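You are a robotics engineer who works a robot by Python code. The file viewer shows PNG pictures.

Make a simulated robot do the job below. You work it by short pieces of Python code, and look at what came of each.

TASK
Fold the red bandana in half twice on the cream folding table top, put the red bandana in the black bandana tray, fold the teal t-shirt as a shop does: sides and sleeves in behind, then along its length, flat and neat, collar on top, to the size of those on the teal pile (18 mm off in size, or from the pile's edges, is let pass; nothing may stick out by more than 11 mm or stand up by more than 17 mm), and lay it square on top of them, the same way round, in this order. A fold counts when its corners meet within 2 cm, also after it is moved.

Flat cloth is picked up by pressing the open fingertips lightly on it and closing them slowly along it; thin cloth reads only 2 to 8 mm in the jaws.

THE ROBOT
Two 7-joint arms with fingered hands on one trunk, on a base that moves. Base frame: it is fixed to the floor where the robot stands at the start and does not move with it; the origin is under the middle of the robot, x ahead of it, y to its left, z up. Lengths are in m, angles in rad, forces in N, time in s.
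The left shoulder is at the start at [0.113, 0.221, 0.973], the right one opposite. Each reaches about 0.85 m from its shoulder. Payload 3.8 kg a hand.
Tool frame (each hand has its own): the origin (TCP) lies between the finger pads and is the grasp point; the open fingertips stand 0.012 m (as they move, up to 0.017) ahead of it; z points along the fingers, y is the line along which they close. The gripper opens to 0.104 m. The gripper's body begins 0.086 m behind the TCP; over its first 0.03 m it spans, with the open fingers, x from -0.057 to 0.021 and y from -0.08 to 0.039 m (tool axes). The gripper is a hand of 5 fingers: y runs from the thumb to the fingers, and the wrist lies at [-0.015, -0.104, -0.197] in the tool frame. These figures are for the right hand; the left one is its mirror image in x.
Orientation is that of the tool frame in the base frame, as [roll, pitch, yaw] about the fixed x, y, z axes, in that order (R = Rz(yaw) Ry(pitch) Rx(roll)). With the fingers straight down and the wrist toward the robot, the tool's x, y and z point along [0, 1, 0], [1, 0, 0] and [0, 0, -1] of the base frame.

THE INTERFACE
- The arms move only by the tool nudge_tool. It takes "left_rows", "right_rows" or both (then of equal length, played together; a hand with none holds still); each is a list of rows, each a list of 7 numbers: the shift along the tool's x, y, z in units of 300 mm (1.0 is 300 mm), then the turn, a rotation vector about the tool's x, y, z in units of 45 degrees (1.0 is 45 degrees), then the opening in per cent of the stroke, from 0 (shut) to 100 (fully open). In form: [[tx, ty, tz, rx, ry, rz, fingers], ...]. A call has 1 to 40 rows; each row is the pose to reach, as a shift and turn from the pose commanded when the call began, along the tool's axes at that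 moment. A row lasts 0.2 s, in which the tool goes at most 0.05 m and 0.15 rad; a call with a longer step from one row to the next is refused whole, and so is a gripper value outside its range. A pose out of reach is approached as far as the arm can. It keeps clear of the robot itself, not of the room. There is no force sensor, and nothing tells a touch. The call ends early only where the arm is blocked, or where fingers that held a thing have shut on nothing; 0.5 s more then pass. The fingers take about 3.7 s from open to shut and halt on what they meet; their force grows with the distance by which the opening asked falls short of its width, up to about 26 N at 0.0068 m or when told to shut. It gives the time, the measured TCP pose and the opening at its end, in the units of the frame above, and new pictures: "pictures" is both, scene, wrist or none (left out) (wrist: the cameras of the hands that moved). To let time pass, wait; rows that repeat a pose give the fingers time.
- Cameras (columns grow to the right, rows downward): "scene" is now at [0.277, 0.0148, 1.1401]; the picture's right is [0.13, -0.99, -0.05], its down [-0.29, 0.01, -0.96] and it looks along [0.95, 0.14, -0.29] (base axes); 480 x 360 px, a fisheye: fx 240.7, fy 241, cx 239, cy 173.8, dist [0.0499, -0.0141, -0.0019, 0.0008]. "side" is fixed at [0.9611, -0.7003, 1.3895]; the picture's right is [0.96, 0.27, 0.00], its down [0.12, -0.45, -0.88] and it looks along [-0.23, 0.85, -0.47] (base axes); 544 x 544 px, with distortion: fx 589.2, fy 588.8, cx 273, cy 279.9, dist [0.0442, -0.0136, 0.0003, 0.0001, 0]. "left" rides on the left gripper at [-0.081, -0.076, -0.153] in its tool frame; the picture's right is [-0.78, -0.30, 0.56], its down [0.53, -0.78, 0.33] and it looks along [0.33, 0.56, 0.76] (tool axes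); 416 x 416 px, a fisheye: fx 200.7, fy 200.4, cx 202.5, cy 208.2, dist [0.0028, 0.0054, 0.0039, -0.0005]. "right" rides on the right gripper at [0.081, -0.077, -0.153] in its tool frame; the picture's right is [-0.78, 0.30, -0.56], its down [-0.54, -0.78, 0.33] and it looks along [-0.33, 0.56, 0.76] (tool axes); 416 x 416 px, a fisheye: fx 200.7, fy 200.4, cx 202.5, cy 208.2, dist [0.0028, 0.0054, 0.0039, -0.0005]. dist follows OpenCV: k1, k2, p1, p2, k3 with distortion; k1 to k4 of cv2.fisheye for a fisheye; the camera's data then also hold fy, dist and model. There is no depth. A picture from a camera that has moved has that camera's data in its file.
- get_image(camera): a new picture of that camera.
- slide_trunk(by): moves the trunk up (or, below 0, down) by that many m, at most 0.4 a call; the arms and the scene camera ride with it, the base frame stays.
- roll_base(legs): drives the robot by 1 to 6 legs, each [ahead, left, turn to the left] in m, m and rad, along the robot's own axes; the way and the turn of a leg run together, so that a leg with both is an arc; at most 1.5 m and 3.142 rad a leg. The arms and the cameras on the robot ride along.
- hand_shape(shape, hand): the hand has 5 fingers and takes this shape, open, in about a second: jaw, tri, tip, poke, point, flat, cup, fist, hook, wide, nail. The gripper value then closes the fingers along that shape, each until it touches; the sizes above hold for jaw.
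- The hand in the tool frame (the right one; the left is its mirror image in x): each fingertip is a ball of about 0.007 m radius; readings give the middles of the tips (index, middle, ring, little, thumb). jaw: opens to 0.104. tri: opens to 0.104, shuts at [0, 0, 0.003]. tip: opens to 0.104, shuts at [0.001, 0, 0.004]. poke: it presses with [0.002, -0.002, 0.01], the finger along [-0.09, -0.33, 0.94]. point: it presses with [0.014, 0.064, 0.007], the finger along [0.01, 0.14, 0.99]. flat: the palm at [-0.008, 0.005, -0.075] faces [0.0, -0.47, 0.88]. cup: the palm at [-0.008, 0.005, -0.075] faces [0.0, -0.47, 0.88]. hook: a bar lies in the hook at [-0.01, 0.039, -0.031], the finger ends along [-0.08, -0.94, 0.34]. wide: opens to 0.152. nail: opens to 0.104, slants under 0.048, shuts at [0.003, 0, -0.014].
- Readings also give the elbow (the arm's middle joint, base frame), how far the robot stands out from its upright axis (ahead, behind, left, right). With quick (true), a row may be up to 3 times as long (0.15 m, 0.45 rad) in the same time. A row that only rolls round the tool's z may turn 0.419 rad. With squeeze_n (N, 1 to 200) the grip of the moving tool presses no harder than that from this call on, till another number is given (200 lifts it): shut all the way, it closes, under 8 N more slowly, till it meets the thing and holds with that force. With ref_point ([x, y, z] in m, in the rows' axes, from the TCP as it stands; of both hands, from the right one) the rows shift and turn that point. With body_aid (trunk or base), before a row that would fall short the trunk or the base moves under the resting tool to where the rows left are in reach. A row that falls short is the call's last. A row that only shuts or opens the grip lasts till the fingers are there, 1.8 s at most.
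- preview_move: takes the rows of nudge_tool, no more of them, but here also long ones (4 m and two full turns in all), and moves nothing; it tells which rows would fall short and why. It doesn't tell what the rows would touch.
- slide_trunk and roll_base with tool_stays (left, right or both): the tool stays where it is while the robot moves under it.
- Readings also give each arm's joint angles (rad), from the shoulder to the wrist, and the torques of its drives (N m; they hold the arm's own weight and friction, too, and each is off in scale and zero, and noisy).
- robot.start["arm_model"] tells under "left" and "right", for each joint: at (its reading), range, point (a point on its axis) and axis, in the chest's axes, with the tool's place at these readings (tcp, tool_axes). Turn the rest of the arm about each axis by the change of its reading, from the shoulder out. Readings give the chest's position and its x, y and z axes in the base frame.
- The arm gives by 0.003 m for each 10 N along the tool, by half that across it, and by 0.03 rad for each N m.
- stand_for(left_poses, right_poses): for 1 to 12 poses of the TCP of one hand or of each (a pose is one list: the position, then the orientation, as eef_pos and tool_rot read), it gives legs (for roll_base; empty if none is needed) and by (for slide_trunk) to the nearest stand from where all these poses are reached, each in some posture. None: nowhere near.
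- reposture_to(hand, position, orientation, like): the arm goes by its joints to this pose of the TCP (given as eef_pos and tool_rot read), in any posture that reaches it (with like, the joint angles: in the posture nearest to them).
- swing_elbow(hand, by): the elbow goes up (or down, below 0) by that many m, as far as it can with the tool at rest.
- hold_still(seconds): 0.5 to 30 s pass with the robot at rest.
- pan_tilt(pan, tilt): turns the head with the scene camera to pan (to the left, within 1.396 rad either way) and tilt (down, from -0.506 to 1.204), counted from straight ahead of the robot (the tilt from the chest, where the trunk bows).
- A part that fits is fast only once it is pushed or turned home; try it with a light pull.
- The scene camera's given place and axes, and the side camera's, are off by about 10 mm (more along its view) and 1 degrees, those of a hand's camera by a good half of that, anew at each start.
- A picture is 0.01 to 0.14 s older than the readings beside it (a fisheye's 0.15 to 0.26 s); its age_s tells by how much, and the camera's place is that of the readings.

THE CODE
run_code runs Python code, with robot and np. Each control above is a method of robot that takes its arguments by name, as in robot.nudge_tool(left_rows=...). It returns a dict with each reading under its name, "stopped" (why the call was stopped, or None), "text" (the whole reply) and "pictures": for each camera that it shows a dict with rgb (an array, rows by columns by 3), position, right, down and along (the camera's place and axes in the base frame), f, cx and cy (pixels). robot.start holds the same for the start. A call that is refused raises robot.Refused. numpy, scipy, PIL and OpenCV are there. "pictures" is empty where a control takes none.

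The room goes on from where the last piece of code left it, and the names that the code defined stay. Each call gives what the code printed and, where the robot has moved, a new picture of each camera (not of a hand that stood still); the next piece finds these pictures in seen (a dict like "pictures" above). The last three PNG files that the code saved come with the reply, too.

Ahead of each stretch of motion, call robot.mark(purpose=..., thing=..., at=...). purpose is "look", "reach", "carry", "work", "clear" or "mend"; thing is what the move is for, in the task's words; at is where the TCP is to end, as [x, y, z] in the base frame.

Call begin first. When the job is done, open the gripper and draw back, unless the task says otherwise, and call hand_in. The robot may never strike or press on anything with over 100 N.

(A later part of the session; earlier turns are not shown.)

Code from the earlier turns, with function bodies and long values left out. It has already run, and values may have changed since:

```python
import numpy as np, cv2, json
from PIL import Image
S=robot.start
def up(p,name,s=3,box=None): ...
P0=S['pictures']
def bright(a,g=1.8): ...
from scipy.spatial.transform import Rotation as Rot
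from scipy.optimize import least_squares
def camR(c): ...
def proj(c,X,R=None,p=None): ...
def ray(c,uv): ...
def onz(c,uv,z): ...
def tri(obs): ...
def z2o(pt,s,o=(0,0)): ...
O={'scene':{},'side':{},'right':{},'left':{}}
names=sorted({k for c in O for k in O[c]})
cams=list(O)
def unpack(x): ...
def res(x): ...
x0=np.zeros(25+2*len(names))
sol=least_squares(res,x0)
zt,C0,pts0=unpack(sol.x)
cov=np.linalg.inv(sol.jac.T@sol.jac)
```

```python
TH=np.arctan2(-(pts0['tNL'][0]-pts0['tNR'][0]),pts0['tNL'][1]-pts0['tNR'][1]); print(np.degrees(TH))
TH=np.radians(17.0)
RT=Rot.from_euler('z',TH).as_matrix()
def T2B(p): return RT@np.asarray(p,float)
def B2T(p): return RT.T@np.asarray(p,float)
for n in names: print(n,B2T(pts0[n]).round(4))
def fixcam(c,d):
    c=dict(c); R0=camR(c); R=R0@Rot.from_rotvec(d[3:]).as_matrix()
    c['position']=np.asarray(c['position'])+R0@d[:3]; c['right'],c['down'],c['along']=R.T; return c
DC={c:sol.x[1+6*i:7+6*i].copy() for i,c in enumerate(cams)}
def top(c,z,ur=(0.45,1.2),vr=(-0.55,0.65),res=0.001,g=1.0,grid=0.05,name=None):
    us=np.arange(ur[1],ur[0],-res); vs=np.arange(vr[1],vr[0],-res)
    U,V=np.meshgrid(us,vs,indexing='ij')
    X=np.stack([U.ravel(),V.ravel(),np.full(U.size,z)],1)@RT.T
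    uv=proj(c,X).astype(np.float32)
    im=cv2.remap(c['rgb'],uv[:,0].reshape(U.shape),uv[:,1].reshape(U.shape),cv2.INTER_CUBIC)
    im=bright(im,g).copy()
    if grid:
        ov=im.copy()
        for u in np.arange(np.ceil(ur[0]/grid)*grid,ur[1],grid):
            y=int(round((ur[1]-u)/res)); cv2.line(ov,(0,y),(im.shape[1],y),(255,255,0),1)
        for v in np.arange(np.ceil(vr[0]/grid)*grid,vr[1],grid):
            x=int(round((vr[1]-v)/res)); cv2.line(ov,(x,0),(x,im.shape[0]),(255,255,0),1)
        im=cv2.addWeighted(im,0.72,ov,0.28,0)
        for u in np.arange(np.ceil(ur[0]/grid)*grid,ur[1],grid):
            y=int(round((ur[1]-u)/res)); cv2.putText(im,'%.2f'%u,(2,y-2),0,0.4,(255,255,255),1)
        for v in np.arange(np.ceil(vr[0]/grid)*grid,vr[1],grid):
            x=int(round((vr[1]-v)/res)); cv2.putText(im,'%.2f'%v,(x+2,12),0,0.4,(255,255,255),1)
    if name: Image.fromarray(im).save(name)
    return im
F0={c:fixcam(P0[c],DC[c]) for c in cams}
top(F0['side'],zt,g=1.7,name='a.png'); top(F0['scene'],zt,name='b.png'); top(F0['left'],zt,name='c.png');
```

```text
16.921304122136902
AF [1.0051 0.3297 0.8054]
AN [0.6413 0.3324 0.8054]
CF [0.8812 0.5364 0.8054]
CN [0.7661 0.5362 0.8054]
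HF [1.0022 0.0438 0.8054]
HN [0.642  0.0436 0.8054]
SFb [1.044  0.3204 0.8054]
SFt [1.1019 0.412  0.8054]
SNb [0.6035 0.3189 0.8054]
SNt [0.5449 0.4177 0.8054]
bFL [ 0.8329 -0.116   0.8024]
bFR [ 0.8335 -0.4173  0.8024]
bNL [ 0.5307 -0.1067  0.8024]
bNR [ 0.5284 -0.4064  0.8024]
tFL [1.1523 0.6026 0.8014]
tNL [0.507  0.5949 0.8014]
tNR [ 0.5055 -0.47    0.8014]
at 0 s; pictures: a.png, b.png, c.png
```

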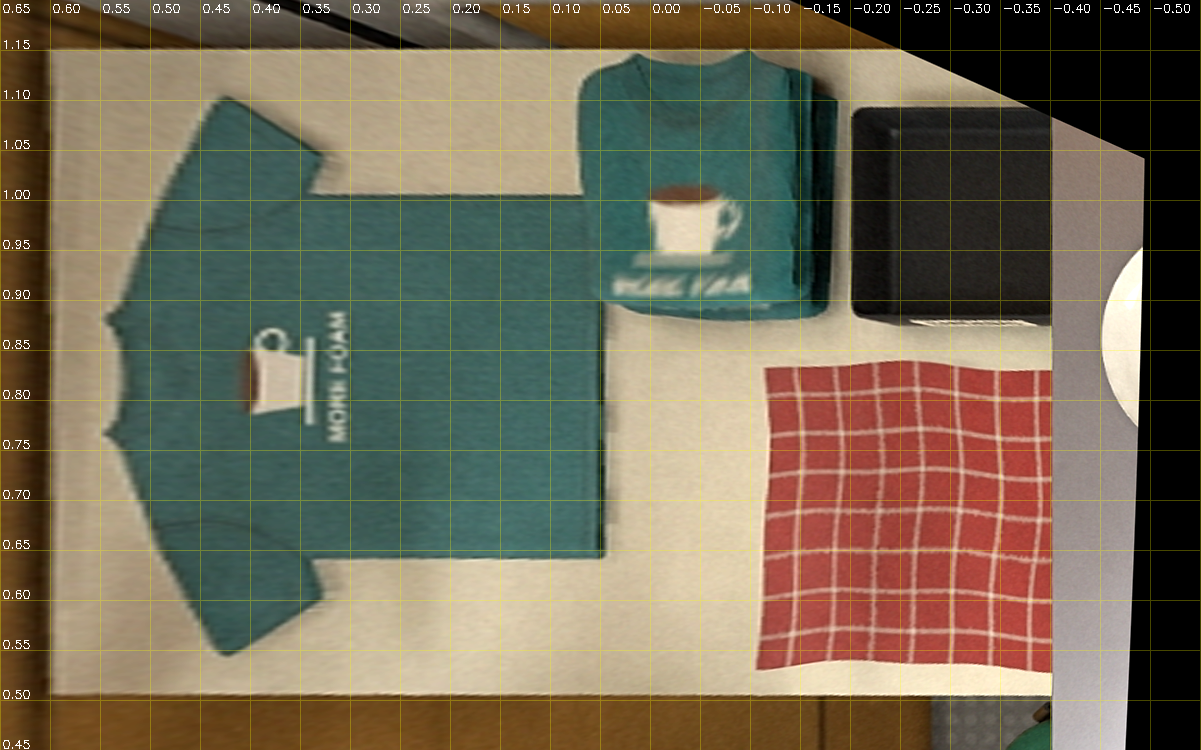

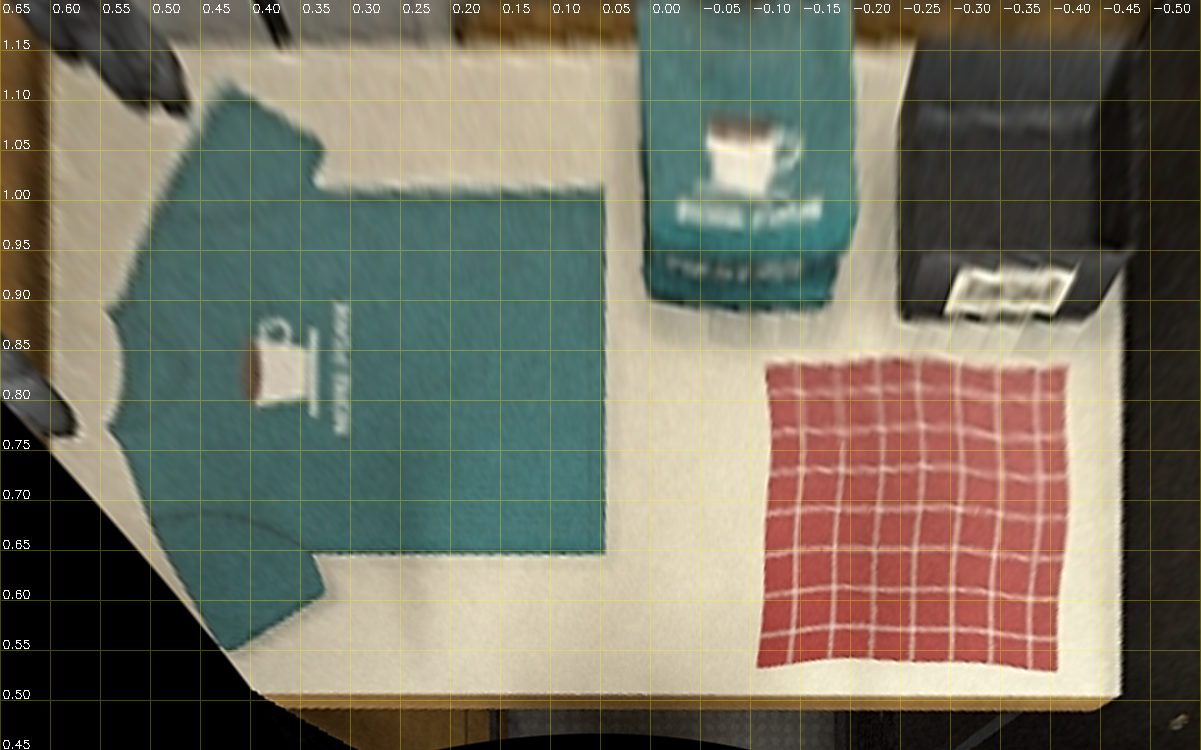

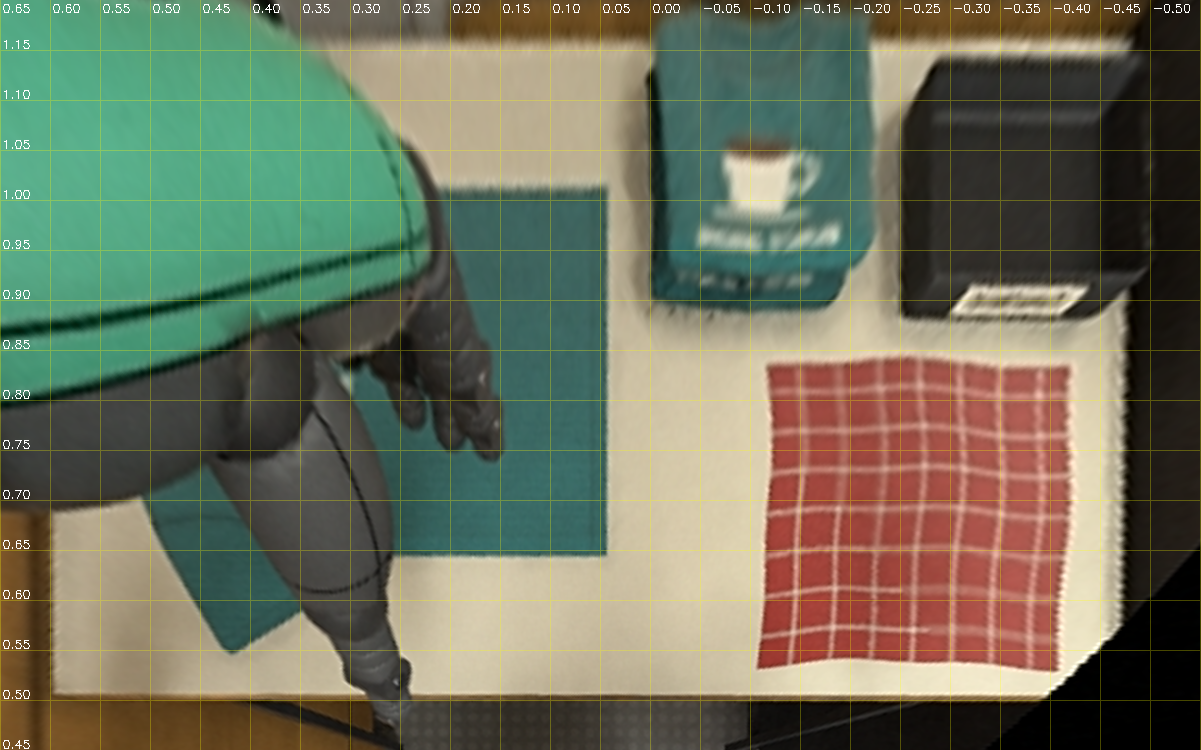

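```python
def white(im): return im.astype(float).min(2)
for z in np.arange(0.825,0.87,0.005):
    ims=[top(F0[c],z,ur=(0.89,1.03),vr=(-0.17,0.0),grid=0) for c in cams]
    w=[cv2.GaussianBlur(white(i),(0,0),2) for i in ims]; w=[(a-a.mean())/a.std() for a in w]
    print(round(z,3),[round(float((w[1]*w[j]).mean()),3) for j in (0,2,3)])
ims=[top(F0[c],0.843,ur=(0.83,1.17),vr=(-0.24,0.06),res=0.0005,g=1.7 if c=='side' else 1.1,grid=0.02) for c in cams]
Image.fromarray(np.vstack([np.hstack(ims[:2]),np.hstack(ims[2:])])).save('a.png')
```

```text
0.825 [0.318, 0.479, 0.335]
0.83 [0.497, 0.674, 0.518]
0.835 [0.772, 0.888, 0.764]
0.84 [0.852, 0.916, 0.884]
0.845 [0.603, 0.736, 0.693]
0.85 [0.384, 0.532, 0.423]
0.855 [0.234, 0.374, 0.211]
0.86 [0.126, 0.248, 0.072]
0.865 [0.085, 0.147, -0.043]
0.87 [0.091, 0.064, -0.08]
at 0 s; pictures: a.png
```

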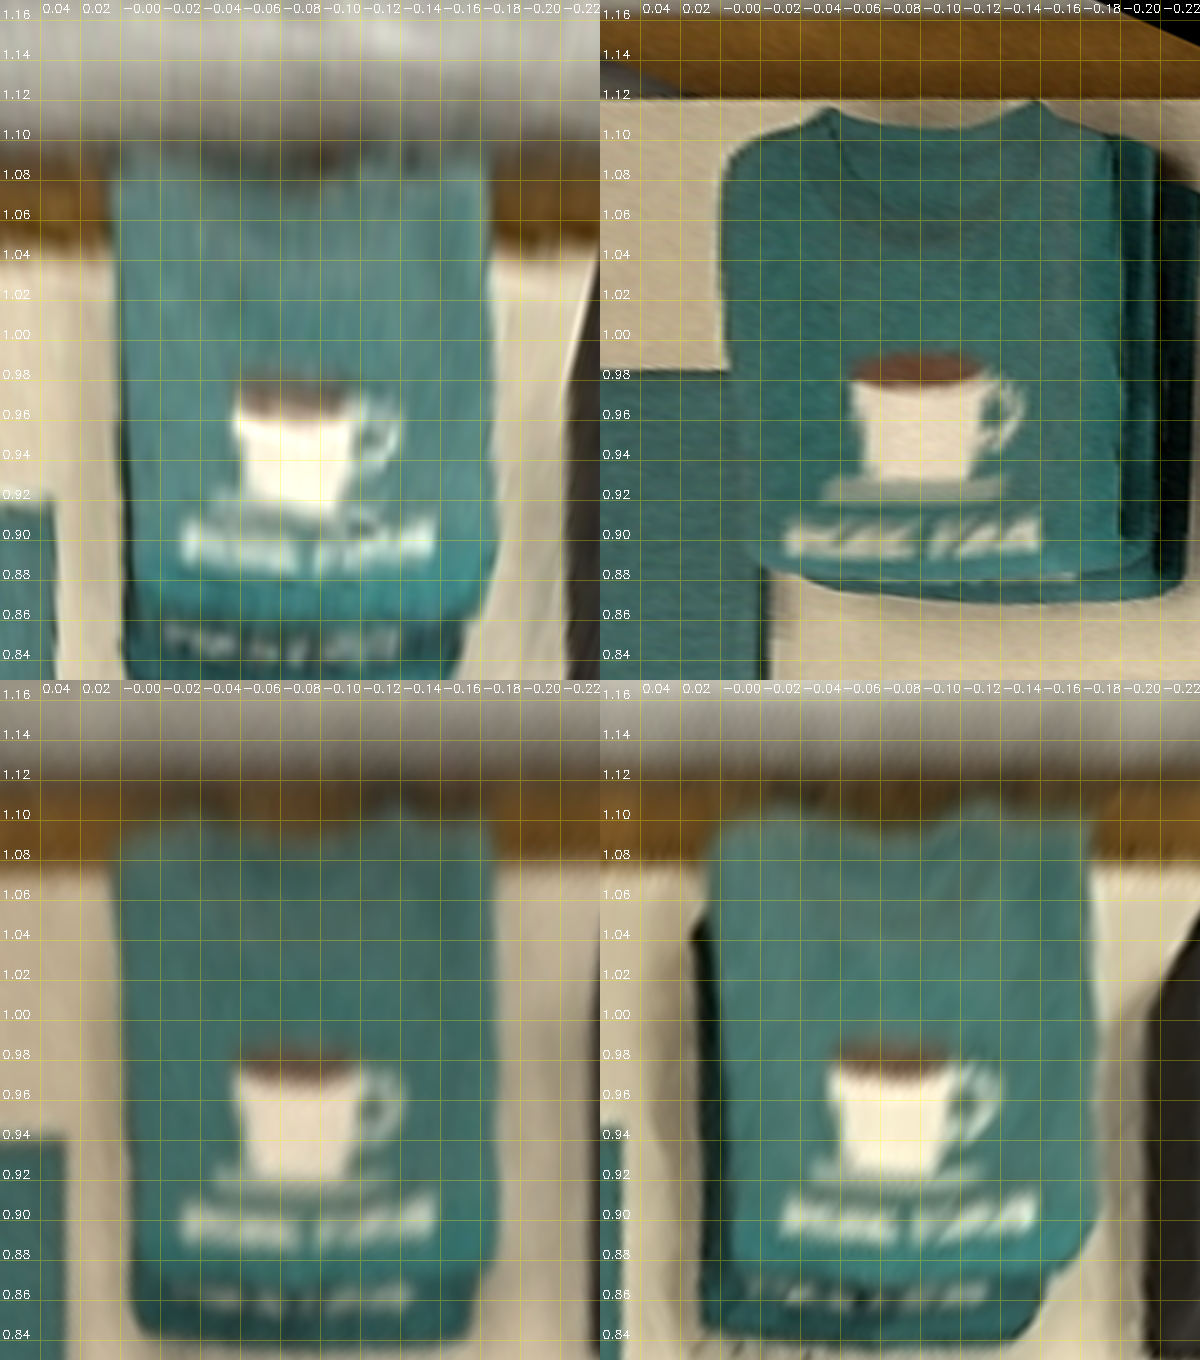

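```python
a=top(F0['left'],0.0,ur=(-0.5,1.3),vr=(-1.0,1.0),res=0.0025,g=1.6,grid=0.1)
b=top(F0['right'],0.0,ur=(-0.5,1.3),vr=(-1.0,1.0),res=0.0025,g=1.8,grid=0.1)
Image.fromarray(np.hstack([a,b])).save('a.png')
up(bright(P0['right']['rgb'],1.5),'b.png',3)
# counter
print('counter far corner', B2T(tri([(F0['scene'],z2o((932,473),3)),(F0['right'],z2o((1203,435),5)),(F0['left'],z2o((588,17),4,(90,20)))])))
for uv in [(932,473),(1438,790)]: print([B2T(onz(F0['scene'],z2o(uv,3),z)).round(3) for z in (0.9,0.92,0.95)])
for uv in [(0,1234),(1359,1200)]: print([B2T(onz(F0['side'],z2o(uv,2.5),z)).round(3) for z in (0.9,0.92,0.95)])
print('wall/floor',[B2T(onz(F0['side'],z2o(uv,2.5),0)).round(3) for uv in [(60,1068),(270,1063)]])
```

```text
counter far corner [ 1.18207582 -0.49302826  0.89898581]
[array([ 1.165, -0.489,  0.9  ]), array([ 1.088, -0.452,  0.92 ]), array([ 0.973, -0.397,  0.95 ])]
[array([ 0.406, -0.473,  0.9  ]), array([ 0.394, -0.438,  0.92 ]), array([ 0.376, -0.384,  0.95 ])]
[array([ 0.45 , -0.492,  0.9  ]), array([ 0.461, -0.511,  0.92 ]), array([ 0.478, -0.538,  0.95 ])]
[array([ 1.022, -0.493,  0.9  ]), array([ 1.009, -0.511,  0.92 ]), array([ 0.991, -0.539,  0.95 ])]
wall/floor [array([-0.074,  0.627,  0.   ]), array([0.207, 0.625, 0.   ])]
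at 0 s; pictures: a.png, b.png
```

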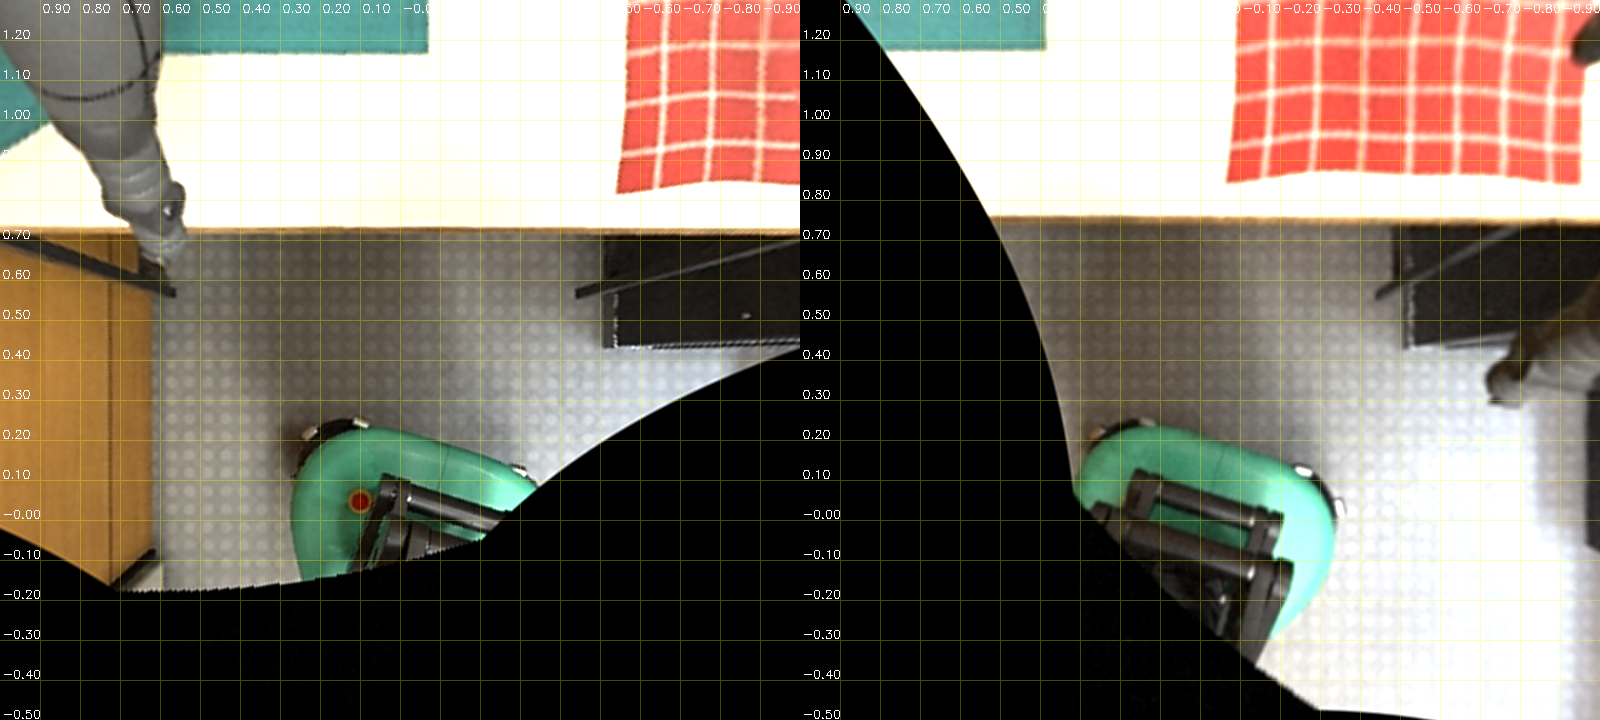

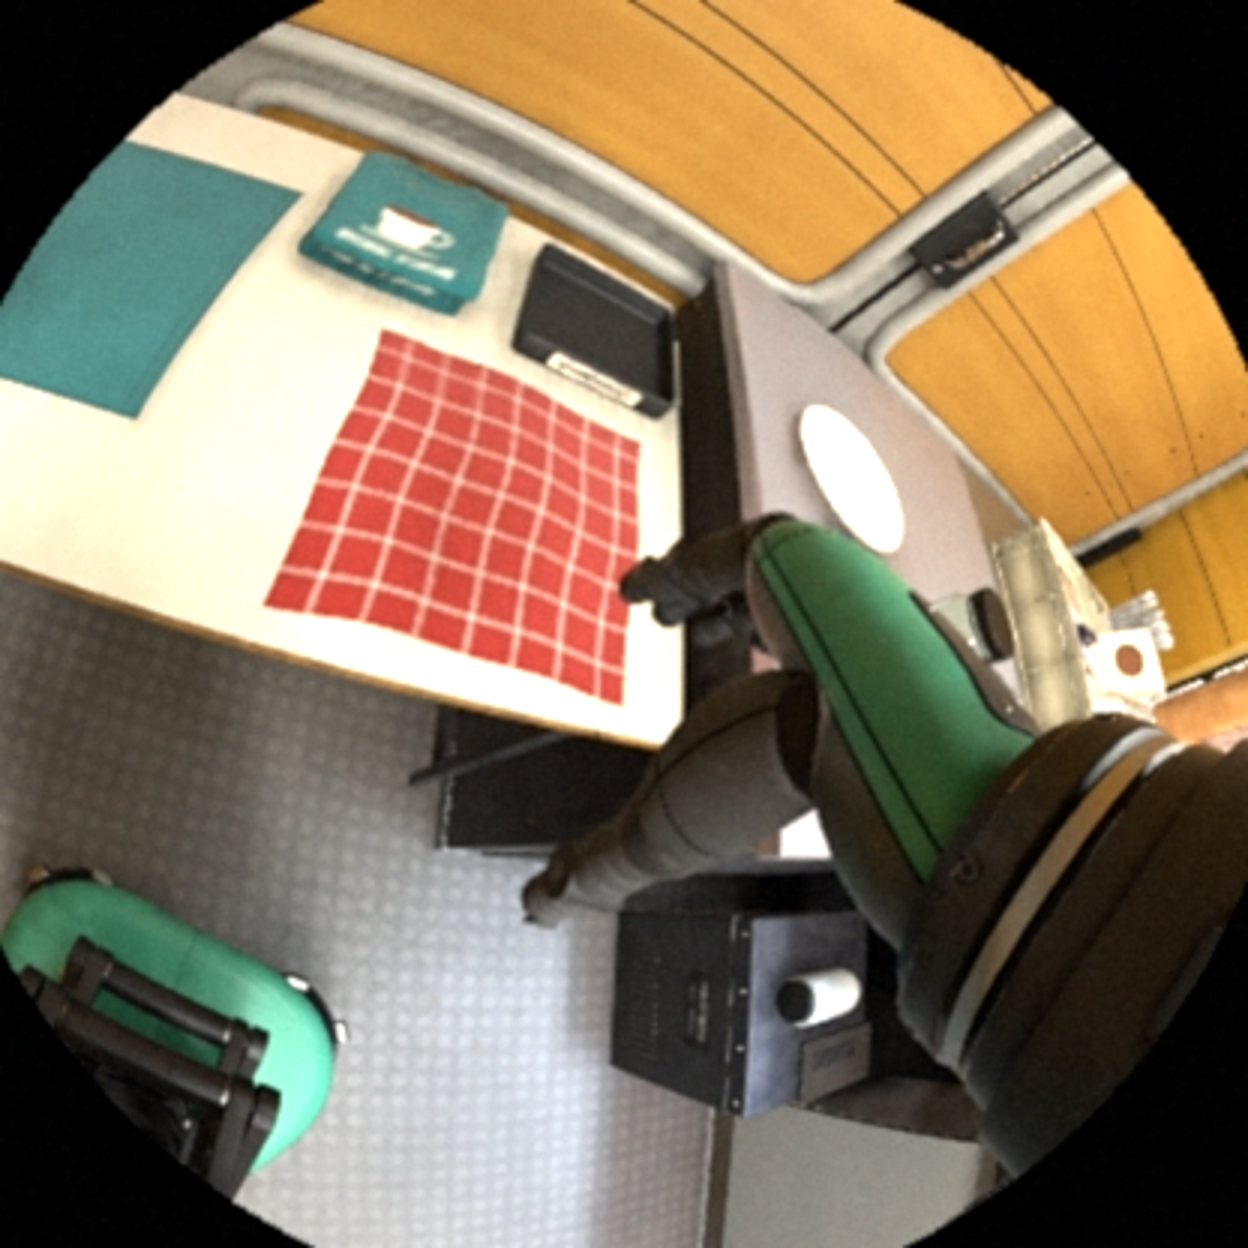

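```python
AM=S['arm_model']
def fk(h,q):
    m=AM[h]; R=np.eye(3); t=np.zeros(3); pts=[]; axs=[]
    for i in range(7):
        p=np.array(m['point'][i]); a=np.array(m['axis'][i]); a=a/np.linalg.norm(a)
        pts.append(R@p+t); axs.append(R@a)
        Ri=Rot.from_rotvec(a*(q[i]-m['at'][i])).as_matrix()
        t=R@(p-Ri@p)+t; R=R@Ri
    A=np.array(m['tool_axes']).T; U,_,Vt=np.linalg.svd(A); A=U@Vt
    return R@np.array(m['tcp'])+t,R@A,np.array(pts),np.array(axs)
def chest(r): return np.array(r['chest position']),np.array(r['chest axes']).T
for h in ('left','right'):
    p,R,pts,_=fk(h,S[h+'_joint angles']); cp,cR=chest(S)
    print(cp+cR@p,S[h+'_eef_pos'],cp+cR@pts[3],S[h+'_elbow'])
    print(np.linalg.norm(pts[3]-pts[1]),np.linalg.norm(pts[5]-pts[3]),(pts-p)@R)
R0T=np.array([[0,1,0],[1,0,0],[0,0,-1.]]).T
def ori(yaw=0,pitch=0,roll=0):
    """table frame; yaw: heading of tool y from +u (deg, ccw); pitch>0: fingertips point toward heading (wrist lower); roll>0: top of hand leans to the right"""
    return Rot.from_euler('z',yaw,degrees=True).as_matrix()@Rot.from_euler('y',-pitch,degrees=True).as_matrix()@Rot.from_euler('x',roll,degrees=True).as_matrix()@R0T
print(ori(0,20,0)[:,2],ori(0,0,20)[:,2])
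def poseB(p,R): return list(T2B(p))+list(Rot.from_matrix(RT@R).as_euler('xyz'))
print(robot.stand_for(left_poses=[poseB((0.55,-0.13,0.805),ori(-30)),poseB((0.82,-0.13,0.805),ori(-30))],right_poses=[poseB((0.55,-0.39,0.805),ori(30)),poseB((0.82,-0.39,0.805),ori(30)),poseB((1.05,-0.39,0.9),ori(30))]))
```

```text
[0.42450141 0.29182184 1.03217983] [0.4251, 0.2919, 1.0315] [0.15842391 0.50712474 1.02147057] [0.1591, 0.5072, 1.021]
0.29358659007953636 0.32938133106091694 [[-0.14104547 -0.31191542  0.05570963]
 [-0.07204623 -0.31220408  0.05585483]
 [ 0.01490769 -0.30418386  0.04855335]
 [ 0.21416997 -0.26707079  0.00856466]
 [ 0.16527785 -0.20622325 -0.06764471]
 [ 0.01506433 -0.1043638  -0.1972883 ]
 [ 0.01506296 -0.0713296  -0.15335663]]
[ 0.47508769 -0.09292624  1.05222054] [0.4753, -0.0929, 1.0516] [ 0.28830039 -0.40064964  1.12475281] [0.288, -0.4012, 1.1249]
0.2935341540948003 0.32927078510129704 [[-0.06176736 -0.3620258   0.07921942]
 [-0.13086575 -0.36154371  0.07924645]
 [-0.19070023 -0.31228767  0.03847027]
 [-0.30904705 -0.18452615 -0.07266966]
 [-0.22206892 -0.14519544 -0.12533607]
 [-0.014971   -0.10446259 -0.19728248]
 [-0.01496083 -0.07136436 -0.15335075]]
[ 0.34202014  0.         -0.93969262] [ 0.          0.34202014 -0.93969262]
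{'stopped': None, 'text': 'legs: None\nby: None', 'legs': None, 'by': None, 'pictures': {}}
at 0 s; pictures: scene, side
```

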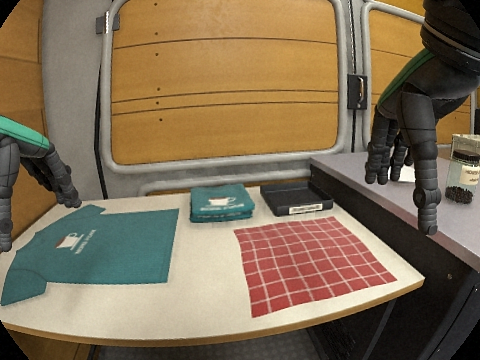

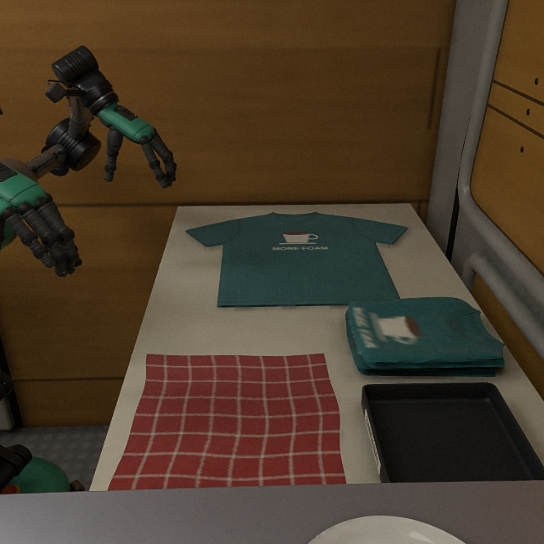

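```python
def rod(a,t):
    K=np.array([[0,-a[2],a[1]],[a[2],0,-a[0]],[-a[1],a[0],0]]); return np.eye(3)+np.sin(t)*K+(1-np.cos(t))*K@K
_M={}
for h in AM:
    m=AM[h]; A=np.array(m['tool_axes']).T; U,_,Vt=np.linalg.svd(A)
    _M[h]=(np.array(m['point']),np.array(m['axis'])/np.linalg.norm(m['axis'],axis=1)[:,None],np.array(m['at']),np.array(m['tcp']),U@Vt,np.array(m['range']))
def fk(h,q):
    Pp,Ax,at,tcp,A,_=_M[h]; R=np.eye(3); t=np.zeros(3); pts=[]; axs=[]
    for i in range(7):
        pts.append(R@Pp[i]+t); axs.append(R@Ax[i]); Ri=rod(Ax[i],q[i]-at[i]); t=R@(Pp[i]-Ri@Pp[i])+t; R=R@Ri
    return R@tcp+t,R@A,np.array(pts),np.array(axs)
def ik(h,p,R,q0,it=60,center=0.0):
    rg=_M[h][5]; q=np.array(q0,float)
    for k in range(it):
        pp,RR,pts,ax=fk(h,q); e=np.r_[p-pp,0.3*Rot.from_matrix(R@RR.T).as_rotvec()]
        if np.linalg.norm(e)<2e-4 and (center==0 or k>25): break
        J=np.vstack([np.cross(ax,pp-pts).T,0.3*ax.T]); Ji=J.T@np.linalg.inv(J@J.T+1e-4*np.eye(6))
        dq=Ji@e
        if center and k<it-10:
            g=-( np.exp(-(rg[:,1]-q)/0.25)-np.exp(-(q-rg[:,0])/0.25)); dq+=center*(np.eye(7)-Ji@J)@g
        dq*=min(1,0.4/np.abs(dq).max()); q=np.clip(q+dq,rg[:,0]+.01,rg[:,1]-.01)
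    return q,np.linalg.norm(e),pts
def chestT(u,v,hd,z,x=0.075,pitch=21):
    Rh=Rot.from_euler('z',hd,degrees=True).as_matrix()
    return np.array([u,v,0])+Rh@np.array([x,0,z]),Rh@Rot.from_euler('y',pitch,degrees=True).as_matrix()
def chk(h,p,R,ch,q0=None,center=0.3,lab=''):
    cp,cR=ch; q0=S[h+'_joint angles'] if q0 is None else q0
    q,e,pts=ik(h,cR.T@(np.array(p)-cp),cR.T@R,q0,center=center); rg=_M[h][5]
    mg=np.minimum(q-rg[:,0],rg[:,1]-q)
    print(lab,h[0],np.round(p,2),'err %.3f'%e,'q',q.round(2),'marg %.2f j%d'%(mg.min(),mg.argmin()+1),'elb',(cp+cR@pts[3]).round(2)); return q
for z in (1.1,1.2,1.3):
    print('z',z); ch=chestT(0.17,-0.13,0,z)
    for h,p,R in [('left',(0.55,-0.13,0.805),ori(-0)),('left',(0.82,-0.13,0.805),ori(0)),('right',(0.55,-0.39,0.805),ori(0)),('right',(0.82,-0.39,0.805),ori(0)),
                  ('left',(0.82,-0.13,0.805),ori(-90)),('left',(0.82,-0.39,0.805),ori(-70)),('right',(0.70,-0.13,0.805),ori(0)),('right',(0.70,-0.39,0.805),ori(0)),('right',(0.70,-0.13,0.805),ori(90)),('right',(0.55,-0.39,0.805),ori(90))]:
        chk(h,p,R,ch)
```

```text
z 1.1
 l [ 0.55 -0.13  0.8 ] err 0.000 q [ 2.06  0.38 -1.96  2.42  0.82 -1.59  2.14] marg 0.09 j4 elb [0.56 0.17 1.11]
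 l [ 0.82 -0.13  0.8 ] err 0.000 q [ 1.88  0.37 -1.73  1.54  0.88 -1.18  1.36] marg 0.78 j2 elb [0.56 0.17 1.06]
 r [ 0.55 -0.39  0.8 ] err 0.147 q [ 1.53  1.92 -1.63  2.5   0.58 -0.94  1.18] marg 0.01 j4 elb [ 0.22 -0.64  1.11]
 r [ 0.82 -0.39  0.8 ] err 0.000 q [ 1.83  1.05 -1.67  1.74  0.98 -0.93  0.91] marg 0.77 j4 elb [ 0.45 -0.59  1.06]
 l [ 0.82 -0.13  0.8 ] err 0.000 q [ 1.76  0.33 -1.51  1.01  1.98 -1.1  -1.05] marg 0.73 j2 elb [0.56 0.16 1.04]
 l [ 0.82 -0.39  0.8 ] err 0.062 q [ 1.76 -0.39 -1.36  0.04  1.72 -0.92 -0.81] marg 0.01 j4 elb [ 0.54 -0.05  1.04]
 r [ 0.7  -0.13  0.8 ] err 0.000 q [ 1.94  0.49 -1.83  2.01  0.81 -1.36  1.68] marg 0.51 j4 elb [ 0.55 -0.46  1.08]
 r [ 0.7  -0.39  0.8 ] err 0.000 q [ 1.8   1.37 -1.7   2.22  0.81 -1.01  1.09] marg 0.29 j4 elb [ 0.37 -0.63  1.07]
 r [ 0.7  -0.13  0.8 ] err 0.000 q [ 1.74  0.65 -1.57  1.69  1.78 -0.93 -0.66] marg 0.82 j4 elb [ 0.53 -0.5   1.04]
 r [ 0.55 -0.39  0.8 ] err 0.000 q [ 1.77  1.67 -1.69  2.23  2.03 -1.04 -1.23] marg 0.28 j4 elb [ 0.28 -0.64  1.08]
z 1.2
 l [ 0.55 -0.13  0.8 ] err 0.000 q [ 1.61  0.43 -1.99  2.26  0.39 -1.62  2.  ] marg 0.26 j4 elb [0.54 0.19 1.09]
 l [ 0.82 -0.13  0.8 ] err 0.000 q [ 1.67  0.32 -1.76  1.39  0.69 -1.07  1.4 ] marg 0.72 j2 elb [0.56 0.15 1.11]
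 r [ 0.55 -0.39  0.8 ] err 0.003 q [ 1.22  1.61 -1.7   2.5   0.1  -0.91  1.5 ] marg 0.01 j4 elb [ 0.29 -0.64  1.17]
 r [ 0.82 -0.39  0.8 ] err 0.000 q [ 1.66  0.97 -1.73  1.61  0.8  -0.75  1.04] marg 0.83 j3 elb [ 0.46 -0.57  1.13]
 l [ 0.82 -0.13  0.8 ] err 0.000 q [ 1.6   0.23 -1.52  0.8   1.97 -1.02 -1.23] marg 0.63 j2 elb [0.56 0.13 1.09]
 l [ 0.82 -0.39  0.8 ] err 0.074 q [ 1.54 -0.39 -1.52  0.15  1.74 -0.76 -0.76] marg 0.01 j2 elb [ 0.54 -0.01  1.08]
 r [ 0.7  -0.13  0.8 ] err 0.000 q [ 1.68  0.45 -1.86  1.87  0.55 -1.29  1.7 ] marg 0.65 j4 elb [ 0.55 -0.45  1.11]
 r [ 0.7  -0.39  0.8 ] err 0.000 q [ 1.6   1.26 -1.78  2.08  0.52 -0.85  1.28] marg 0.44 j4 elb [ 0.39 -0.62  1.14]
 r [ 0.7  -0.13  0.8 ] err 0.000 q [ 1.61  0.58 -1.66  1.55  1.75 -0.78 -0.79] marg 0.90 j3 elb [ 0.53 -0.49  1.1 ]
 r [ 0.55 -0.39  0.8 ] err 0.000 q [ 1.58  1.52 -1.79  2.08  1.98 -0.81 -1.38] marg 0.43 j4 elb [ 0.32 -0.64  1.16]
z 1.3
 l [ 0.55 -0.13  0.8 ] err 0.000 q [ 1.26  0.46 -1.93  2.    0.08 -1.49  1.88] marg 0.52 j4 elb [0.49 0.19 1.11]
 l [ 0.82 -0.13  0.8 ] err 0.000 q [ 1.47  0.2  -1.75  1.12  0.53 -0.9   1.42] marg 0.61 j2 elb [0.54 0.12 1.15]
 r [ 0.55 -0.39  0.8 ] err 0.000 q [ 1.17  1.36 -1.87  2.21 -0.18 -0.86  1.75] marg 0.30 j4 elb [ 0.34 -0.63  1.22]
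 r [ 0.82 -0.39  0.8 ] err 0.000 q [ 1.49  0.81 -1.77  1.35  0.63 -0.58  1.16] marg 0.79 j3 elb [ 0.48 -0.54  1.18]
 l [ 0.82 -0.13  0.8 ] err 0.014 q [ 1.44 -0.15 -1.31  0.07  1.93 -1.07 -1.68] marg 0.04 j4 elb [0.54 0.07 1.14]
 l [ 0.82 -0.39  0.8 ] err 0.170 q [ 1.33 -0.21 -1.64  0.47  1.61 -0.62 -0.6 ] marg 0.19 j2 elb [ 0.49 -0.05  1.14]
 r [ 0.7  -0.13  0.8 ] err 0.000 q [ 1.44  0.38 -1.85  1.62  0.34 -1.16  1.7 ] marg 0.72 j3 elb [ 0.52 -0.43  1.14]
 r [ 0.7  -0.39  0.8 ] err 0.000 q [ 1.4   1.1  -1.81  1.83  0.27 -0.72  1.48] marg 0.68 j4 elb [ 0.42 -0.6   1.2 ]
 r [ 0.7  -0.13  0.8 ] err 0.000 q [ 1.45  0.46 -1.72  1.29  1.83 -0.66 -1.02] marg 0.85 j3 elb [ 0.52 -0.45  1.15]
 r [ 0.55 -0.39  0.8 ] err 0.000 q [ 1.36  1.32 -1.81  1.83  2.06 -0.62 -1.58] marg 0.68 j4 elb [ 0.36 -0.63  1.23]
at 0 s; pictures: none, as the robot has not moved
```

```python
LAST=S; CMD={}; LOG=[]
def poseT(r,h): return B2T(r[h+'_eef_pos']),RT.T@Rot.from_euler('xyz',r[h+'_tool_rot']).as_matrix()
def baseT(r):
    x,y,a=r['robot x, y, heading']; p=B2T([x,y,0]); return p[0],p[1],np.degrees(a-TH)
def chT(r): cp,cR=chest(r); return B2T(cp),RT.T@cR
def ypr(R):
    e=Rot.from_matrix(R@R0T.T).as_euler('ZYX',degrees=True); return np.array([e[0],-e[1],e[2]])
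def rep(r,tips=False):
    print('t',r['time_s'],'stopped',r['stopped'],'base',np.round(baseT(r),3),'chest',chT(r)[0].round(3))
    for h in ('left','right'):
        p,R=poseT(r,h); d=(p-CMD[h][0])*1000 if h in CMD else np.zeros(3)
        print(' ',h,p.round(4),ypr(R).round(1),'dev',d.round(1),'gap',r[h+'_finger_gap'],'elb',B2T(r[h+'_elbow']).round(2),'q',np.round(r[h+'_joint angles'],2))
        if tips: print('    tips',r[h+'_fingertips'],'tq',r[h+'_joint torques'])
def sync(r,hands=('left','right')):
    global LAST; LAST=r
    for h in hands:
        p,R=poseT(r,h); CMD[h]=[p,R,CMD[h][2] if h in CMD else 100.]
def leg_to(u,v,hd,r=None):
    u0,v0,h0=baseT(LAST) if r is None else r
    d=np.array([u-u0,v-v0]); a=np.radians(hd-h0); c,s=np.cos(np.radians(h0)),np.sin(np.radians(h0))
    loc=np.array([c*d[0]+s*d[1],-s*d[0]+c*d[1]])
    if abs(a)>1e-4:
        V=np.array([[np.sin(a),-(1-np.cos(a))],[1-np.cos(a),np.sin(a)]])/a; loc=np.linalg.solve(V,loc)
    return [float(loc[0]),float(loc[1]),float(a)]
sync(S)
robot.mark(purpose='reach',thing='red bandana',at=list(T2B((0.82,-0.39,0.81))))
r=robot.slide_trunk(by=0.22); sync(r); rep(r); print(r['chest axes'],r['trunk travel left (down, up)'],r['stands out'])
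P1={c:robot.get_image(camera=c)['pictures'][c] for c in ('left','right','scene')}
lg=leg_to(0.12,-0.2,0); print(lg)
r=robot.roll_base(legs=[lg]); sync(r); rep(r)
r=robot.pan_tilt(pan=0.0,tilt=0.5); sync(r); print(r['text'])
```

```text
t 3.4 stopped None base [ 4.0000e-03  1.0000e-03 -1.6943e+01] chest [-0.009  0.003  1.227]
  left [0.492  0.1545 1.2501] [-17.2   0.4  -0. ] dev [0. 0. 0.] gap 0.1036 elb [0.28 0.43 1.24] q [ 1.57  1.24 -0.76  2.04  1.43 -1.77  0.69]
  right [ 0.4275 -0.2277  1.2706] [-17.3  -0.    0.1] dev [0. 0. 0.] gap 0.1036 elb [ 0.16 -0.43  1.28] q [ 1.8   0.59 -1.02  1.79  1.22 -1.9   1.04]
[[0.9977, 0.0, -0.068], [0.0, 1.0, -0.0001], [0.068, 0.0001, 0.9977]] [-0.298, 0.159] [0.55, 0.33, 0.57, 0.44]
[0.14485378291782444, -0.1820488995391046, 0.29570597283903605]
t 5.7 stopped None base [ 0.114 -0.203 -0.9  ] chest [ 0.104 -0.204  1.227]
  left [0.543  0.0818 1.2514] [-1.   0.4  0. ] dev [0. 0. 0.] gap 0.1036 elb [0.26 0.29 1.24] q [ 1.57  1.24 -0.76  2.04  1.43 -1.77  0.69]
  right [ 0.5878 -0.3036  1.271 ] [-1.1 -0.   0.2] dev [0. 0. 0.] gap 0.1036 elb [ 0.39 -0.57  1.28] q [ 1.8   0.59 -1.02  1.79  1.22 -1.9   1.04]
time_s: 7.1
left_eef_pos: [0.4937, 0.2385, 1.2517]
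left_tool_rot: [3.133, 0.002, 1.85]
left_finger_gap: 0.1036
left_shape: jaw
left_fingertips: [[-0.0059, 0.0581, 0.0037], [0.0117, 0.0596, 0.0042], [0.0278, 0.0602, -0.0001], [0.0432, 0.0571, -0.019], [0.0003, -0.0591, 0.002]]
left_joint angles: [1.571, 1.243, -0.759, 2.04, 1.431, -1.768, 0.691]
left_joint torques: [7.17, 0.67, 5.61, -0.79, -0.46, 0.58, 0.0]
left_elbow: [0.1689, 0.3511, 1.238]
right_eef_pos: [0.6493, -0.1171, 1.2718]
right_tool_rot: [3.14, -0.002, 1.85]
right_finger_gap: 0.1036
right_shape: jaw
right_fingertips: [[0.0062, 0.0574, 0.0028], [-0.0108, 0.0592, 0.0038], [-0.0278, 0.0591, 0.0006], [-0.0432, 0.0566, -0.0197], [-0.0001, -0.0586, 0.0021]]
right_joint angles: [1.805, 0.592, -1.023, 1.791, 1.223, -1.897, 1.037]
right_joint torques: [15.84, 0.05, 7.54, -0.49, -0.45, 0.73, -0.05]
right_elbow: [0.5379, -0.431, 1.2821]
trunk travel left (down, up): [-0.298, 0.158]
robot x, y, heading: [0.1685, -0.1611, 0.281]
stands out: [0.55, 0.36, 0.57, 0.44]
chest position: [0.1576, -0.1636, 1.2266]
chest axes: [[0.958, 0.2788, -0.0676], [-0.2795, 0.9602, -0.0001], [0.0649, 0.019, 0.9977]]
head pan, tilt: [0.0, 0.497]
at 7 s; pictures: scene, right, left, side
```

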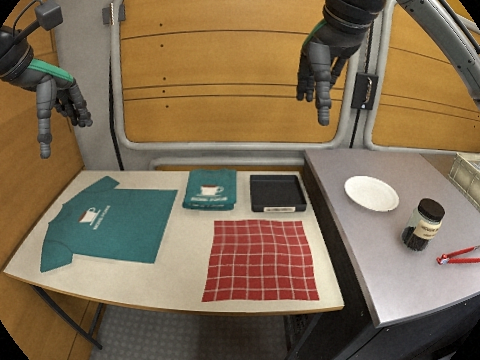

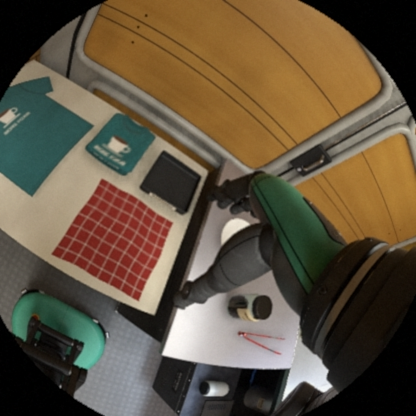

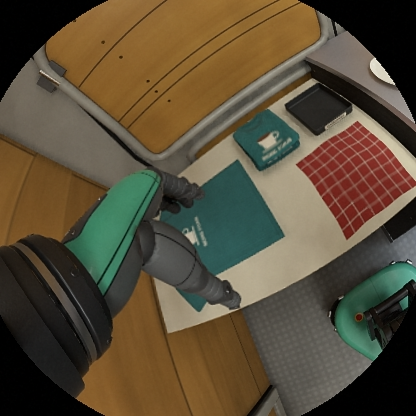

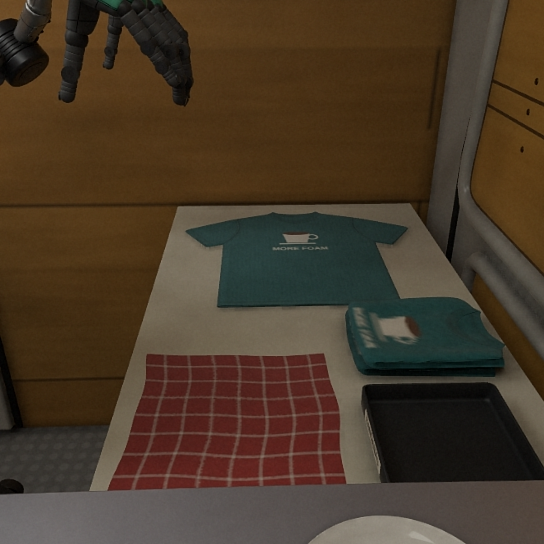

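```python
P2={c:seen[c] for c in seen}
def redness(im):
    im=im.astype(np.float32)+4; return (im[...,0]-im[...,1])/(im[...,0]+im[...,1])
UR=(0.45,1.2); VR=(-0.55,0.65)
def t2pix(u,v): return (VR[1]-v)/0.001,(UR[1]-u)/0.001
def pix2t(x,y): return UR[1]-y*0.001,VR[1]-x*0.001
ref=redness(top(fixcam(P0['left'],DC['left']),zt+.001,grid=0)); refS=redness(top(fixcam(P0['scene'],DC['scene']),zt+.004,grid=0))
feat={}
for n in ('bNL','bFL','bFR','bNR'): feat[n]=(B2T(pts0[n])[:2],ref,0.001,22)
for i,u in enumerate((0.607,0.688,0.77)):
    for j,v in enumerate((-0.185,-0.265,-0.345)): feat['g%d%d'%(i,j)]=(np.array([u,v]),ref,0.001,30)
for n in ('HN','HF','AN','AF','SNt','SNb','SFt','SFb'): feat[n]=(B2T(pts0[n])[:2],refS,0.004,30)
VIEWS=[(c,P0[c]) for c in cams]+[(c,P1[c]) for c in P1]+[(c,P2[c]) for c in ('scene','left','right')]
def matchview(c,p,feat,sr=16,thr=0.85):
    fc=fixcam(p,DC[c]); out={}; ims={}
    for n,(uv,rf,dz,hw) in feat.items():
        if dz not in ims: ims[dz]=redness(top(fc,zt+dz,grid=0))
        x,y=t2pix(*uv); xi,yi=int(round(x)),int(round(y))
        T=cv2.GaussianBlur(rf,(0,0),2)[yi-hw:yi+hw+1,xi-hw:xi+hw+1]; I=cv2.GaussianBlur(ims[dz],(0,0),2)[yi-hw-sr:yi+hw+sr+1,xi-hw-sr:xi+hw+sr+1]
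        m=cv2.matchTemplate(I,T,cv2.TM_CCOEFF_NORMED); b,a=np.unravel_index(m.argmax(),m.shape)
        if m.max()<(thr if n[0]=='g' else 0.95) or min(a,b)==0 or max(a,b)==2*sr: continue
        da=(m[b,a-1]-m[b,a+1])/(2*(m[b,a-1]-2*m[b,a]+m[b,a+1])); db=(m[b-1,a]-m[b+1,a])/(2*(m[b-1,a]-2*m[b,a]+m[b+1,a]))
        u,v=pix2t(x+a+da-sr,y+b+db-sr); out[n]=proj(fc,T2B((u,v,zt+dz)))[0]
    return out
OB=[(c,p,matchview(c,p,feat)) for c,p in VIEWS]
print([(c,len(o)) for c,p,o in OB])
def BA(OB,zfix=None):
    fn=list(feat); nv=len(OB)
    def un(x):
        z=x[0]; D={c:x[1+6*i:7+6*i] for i,c in enumerate(cams)}
        E=x[25:25+6*nv].reshape(nv,6); X=x[25+6*nv:].reshape(-1,2)
        return z,D,E,{n:T2B((*X[j],z+feat[n][2])) for j,n in enumerate(fn)}
    def rs(x):
        z,D,E,X=un(x); r=[]
        for k,(c,p,o) in enumerate(OB):
            fc=fixcam(p,D[c]+E[k])
            if o: r+=list(((proj(fc,[X[n] for n in o])-np.array(list(o.values())))/0.35).ravel())
            s=(1e-5,1e-5) if c=='side' else (0.001,0.002) if c=='scene' else (0.002,0.004)
            r+=list(E[k,:3]/s[0])+list(E[k,3:]/s[1])
        for c in cams:
            k=1 if c in('scene','side') else 0.6
            r+=list(D[c][:3]/(np.array([.006,.006,.01])*k))+list(D[c][3:]/(0.01*k))
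        if zfix: r.append((z-zfix)/0.0005)
        return np.array(r)
    x0=np.r_[zt,np.concatenate([DC[c] for c in cams]),np.zeros(6*nv),np.concatenate([feat[n][0] for n in fn])]
    s=least_squares(rs,x0,loss='soft_l1',x_scale=0.001); z,D,E,X=un(s.x)
    print('z',z,np.sqrt(np.linalg.inv(s.jac.T@s.jac)[0,0]),'cost',s.cost,len(s.fun))
    for c in D: print(c,D[c].round(4))
    return z,D,E,X
z1,D1,E1,X1=BA(OB)
for n in X1: print(n,B2T(X1[n]).round(4))
print(B2T(tri([(fixcam(P2['scene'],D1['scene']),(431,207)),(fixcam(P2['right'],D1['right']),(263,307))])))
```

```text
[('scene', 21), ('side', 19), ('right', 15), ('left', 16), ('left', 16), ('right', 18), ('scene', 6), ('scene', 21), ('left', 16), ('right', 18)]
z 0.7997433486582851 0.003827343926666108 cost 39.36955162820392 416
scene [-0.0072  0.0076 -0.0045 -0.0036 -0.0084 -0.0094]
side [ 0.0048  0.0016  0.0082 -0.0016  0.0047  0.0021]
right [ 0.0037  0.0045 -0.0072 -0.0048  0.0006  0.0101]
left [-0.0018 -0.0009  0.0035 -0.0108 -0.0002  0.0004]
bNL [ 0.5308 -0.105   0.8007]
bFL [ 0.8323 -0.1129  0.8007]
bFR [ 0.8313 -0.4133  0.8007]
bNR [ 0.5285 -0.4044  0.8007]
g00 [ 0.6069 -0.1831  0.8007]
g01 [ 0.6066 -0.2633  0.8007]
g02 [ 0.6066 -0.3436  0.8007]
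g10 [ 0.6877 -0.1827  0.8007]
g11 [ 0.6876 -0.2628  0.8007]
g12 [ 0.6875 -0.3431  0.8007]
g20 [ 0.7695 -0.1822  0.8007]
g21 [ 0.7692 -0.2622  0.8007]
g22 [ 0.7694 -0.3423  0.8007]
HN [0.6438 0.0468 0.8037]
HF [1.004  0.048  0.8037]
AN [0.6424 0.3383 0.8037]
AF [1.0099 0.3365 0.8037]
SNt [0.5457 0.4248 0.8037]
SNb [0.6049 0.3248 0.8037]
SFt [1.1028 0.4177 0.8037]
SFb [1.0454 0.3262 0.8037]
[ 0.61041584 -0.69113822  1.03074762]
at 7 s; pictures: none, as the robot has not moved
```

```python
zt=z1; DC={c:D1[c].copy() for c in D1}
from scipy.interpolate import PchipInterpolator, CubicSpline
from scipy.spatial.transform import Slerp
def path(h,wps,n,ease=True,start=None,spline=False):
    """wps: list of (p,R or None,grip or None); n rows"""
    W=[list(start or CMD[h])]
    for w in wps:
        w=list(w)+[None]*(3-len(w)); W.append([np.array(w[0],float),W[-1][1] if w[1] is None else w[1],W[-1][2] if w[2] is None else w[2]])
    d=[max(np.linalg.norm(b[0]-a[0]),0.3*Rot.from_matrix(a[1].T@b[1]).magnitude(),1e-4) for a,b in zip(W,W[1:])]
    s=np.r_[0,np.cumsum(d)]/sum(d); t=np.arange(1,n+1)/n
    if ease: t=0.45*t+0.55*(3*t*t-2*t**3)
    t=np.clip(t,0,1); s[-1]=1
    Pp=(CubicSpline(s,[w[0] for w in W],bc_type='natural') if spline else PchipInterpolator(s,[w[0] for w in W]))(t)
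    Rr=Slerp(s,Rot.from_matrix([w[1] for w in W]))(t).as_matrix(); G=np.interp(t,s,[w[2] for w in W])
    return [[Pp[i],Rr[i],float(G[i])] for i in range(n)]
def torows(h,seq):
    p0,R0,_=CMD[h]
    return [[float(a) for a in np.r_[R0.T@(np.asarray(p)-p0)/0.3,Rot.from_matrix(R0.T@R).as_rotvec()/(np.pi/4),np.clip(g,0,100)]] for p,R,g in seq]
def kwrows(L,R):
    kw={}
    if L: kw['left_rows']=torows('left',L)
    if R: kw['right_rows']=torows('right',R)
    return kw
def prev(L=None,R=None): print(robot.preview_move(**kwrows(L,R))['text'])
def go(L=None,R=None,tips=False,quiet=False,**k):
    global LAST
    r=robot.nudge_tool(**kwrows(L,R),**k); LAST=r; LOG.append(r)
    for h,s in (('left',L),('right',R)):
        if s: CMD[h]=[np.array(s[-1][0],float),s[-1][1],s[-1][2]]
    if not quiet or r['stopped']: rep(r,tips)
    if r['stopped']: print(r['text'][:600])
    return r
def mark(purpose,thing,p): robot.mark(purpose=purpose,thing=thing,at=[float(a) for a in T2B(p)])
mark('reach','red bandana',(0.805,-0.388,0.80))
r=robot.roll_base(legs=[leg_to(0.21,-0.17,0)]); sync(r); rep(r)
L=path('left',[((0.805,-0.138,0.86),ori(0),30)],18); R=path('right',[((0.805,-0.388,0.86),ori(0),30)],18)
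prev(L,R)
```

```text
t 9.0 stopped None base [ 0.208 -0.17   0.303] chest [ 0.201 -0.169  1.226]
  left [0.6353 0.1232 1.2508] [-0.1  0.4 -0.1] dev [0. 0. 0.] gap 0.1036 elb [0.35 0.32 1.24] q [ 1.57  1.24 -0.76  2.04  1.43 -1.77  0.69]
  right [ 0.6861 -0.2614  1.2713] [-0.2 -0.   0.1] dev [0. 0. 0.] gap 0.1036 elb [ 0.49 -0.53  1.28] q [ 1.8   0.59 -1.02  1.79  1.22 -1.9   1.04]
every row is in reach
left fingertips at the last pose, as now bent (base frame): [[0.866, 0.114, 0.858], [0.862, 0.131, 0.857], [0.858, 0.147, 0.861], [0.851, 0.161, 0.88], [0.753, 0.086, 0.859]]
right fingertips at the last pose, as now bent (base frame): [[0.936, -0.114, 0.858], [0.942, -0.13, 0.857], [0.947, -0.146, 0.861], [0.95, -0.161, 0.88], [0.826, -0.154, 0.859]]
at 9 s; pictures: scene, right, left, side
```

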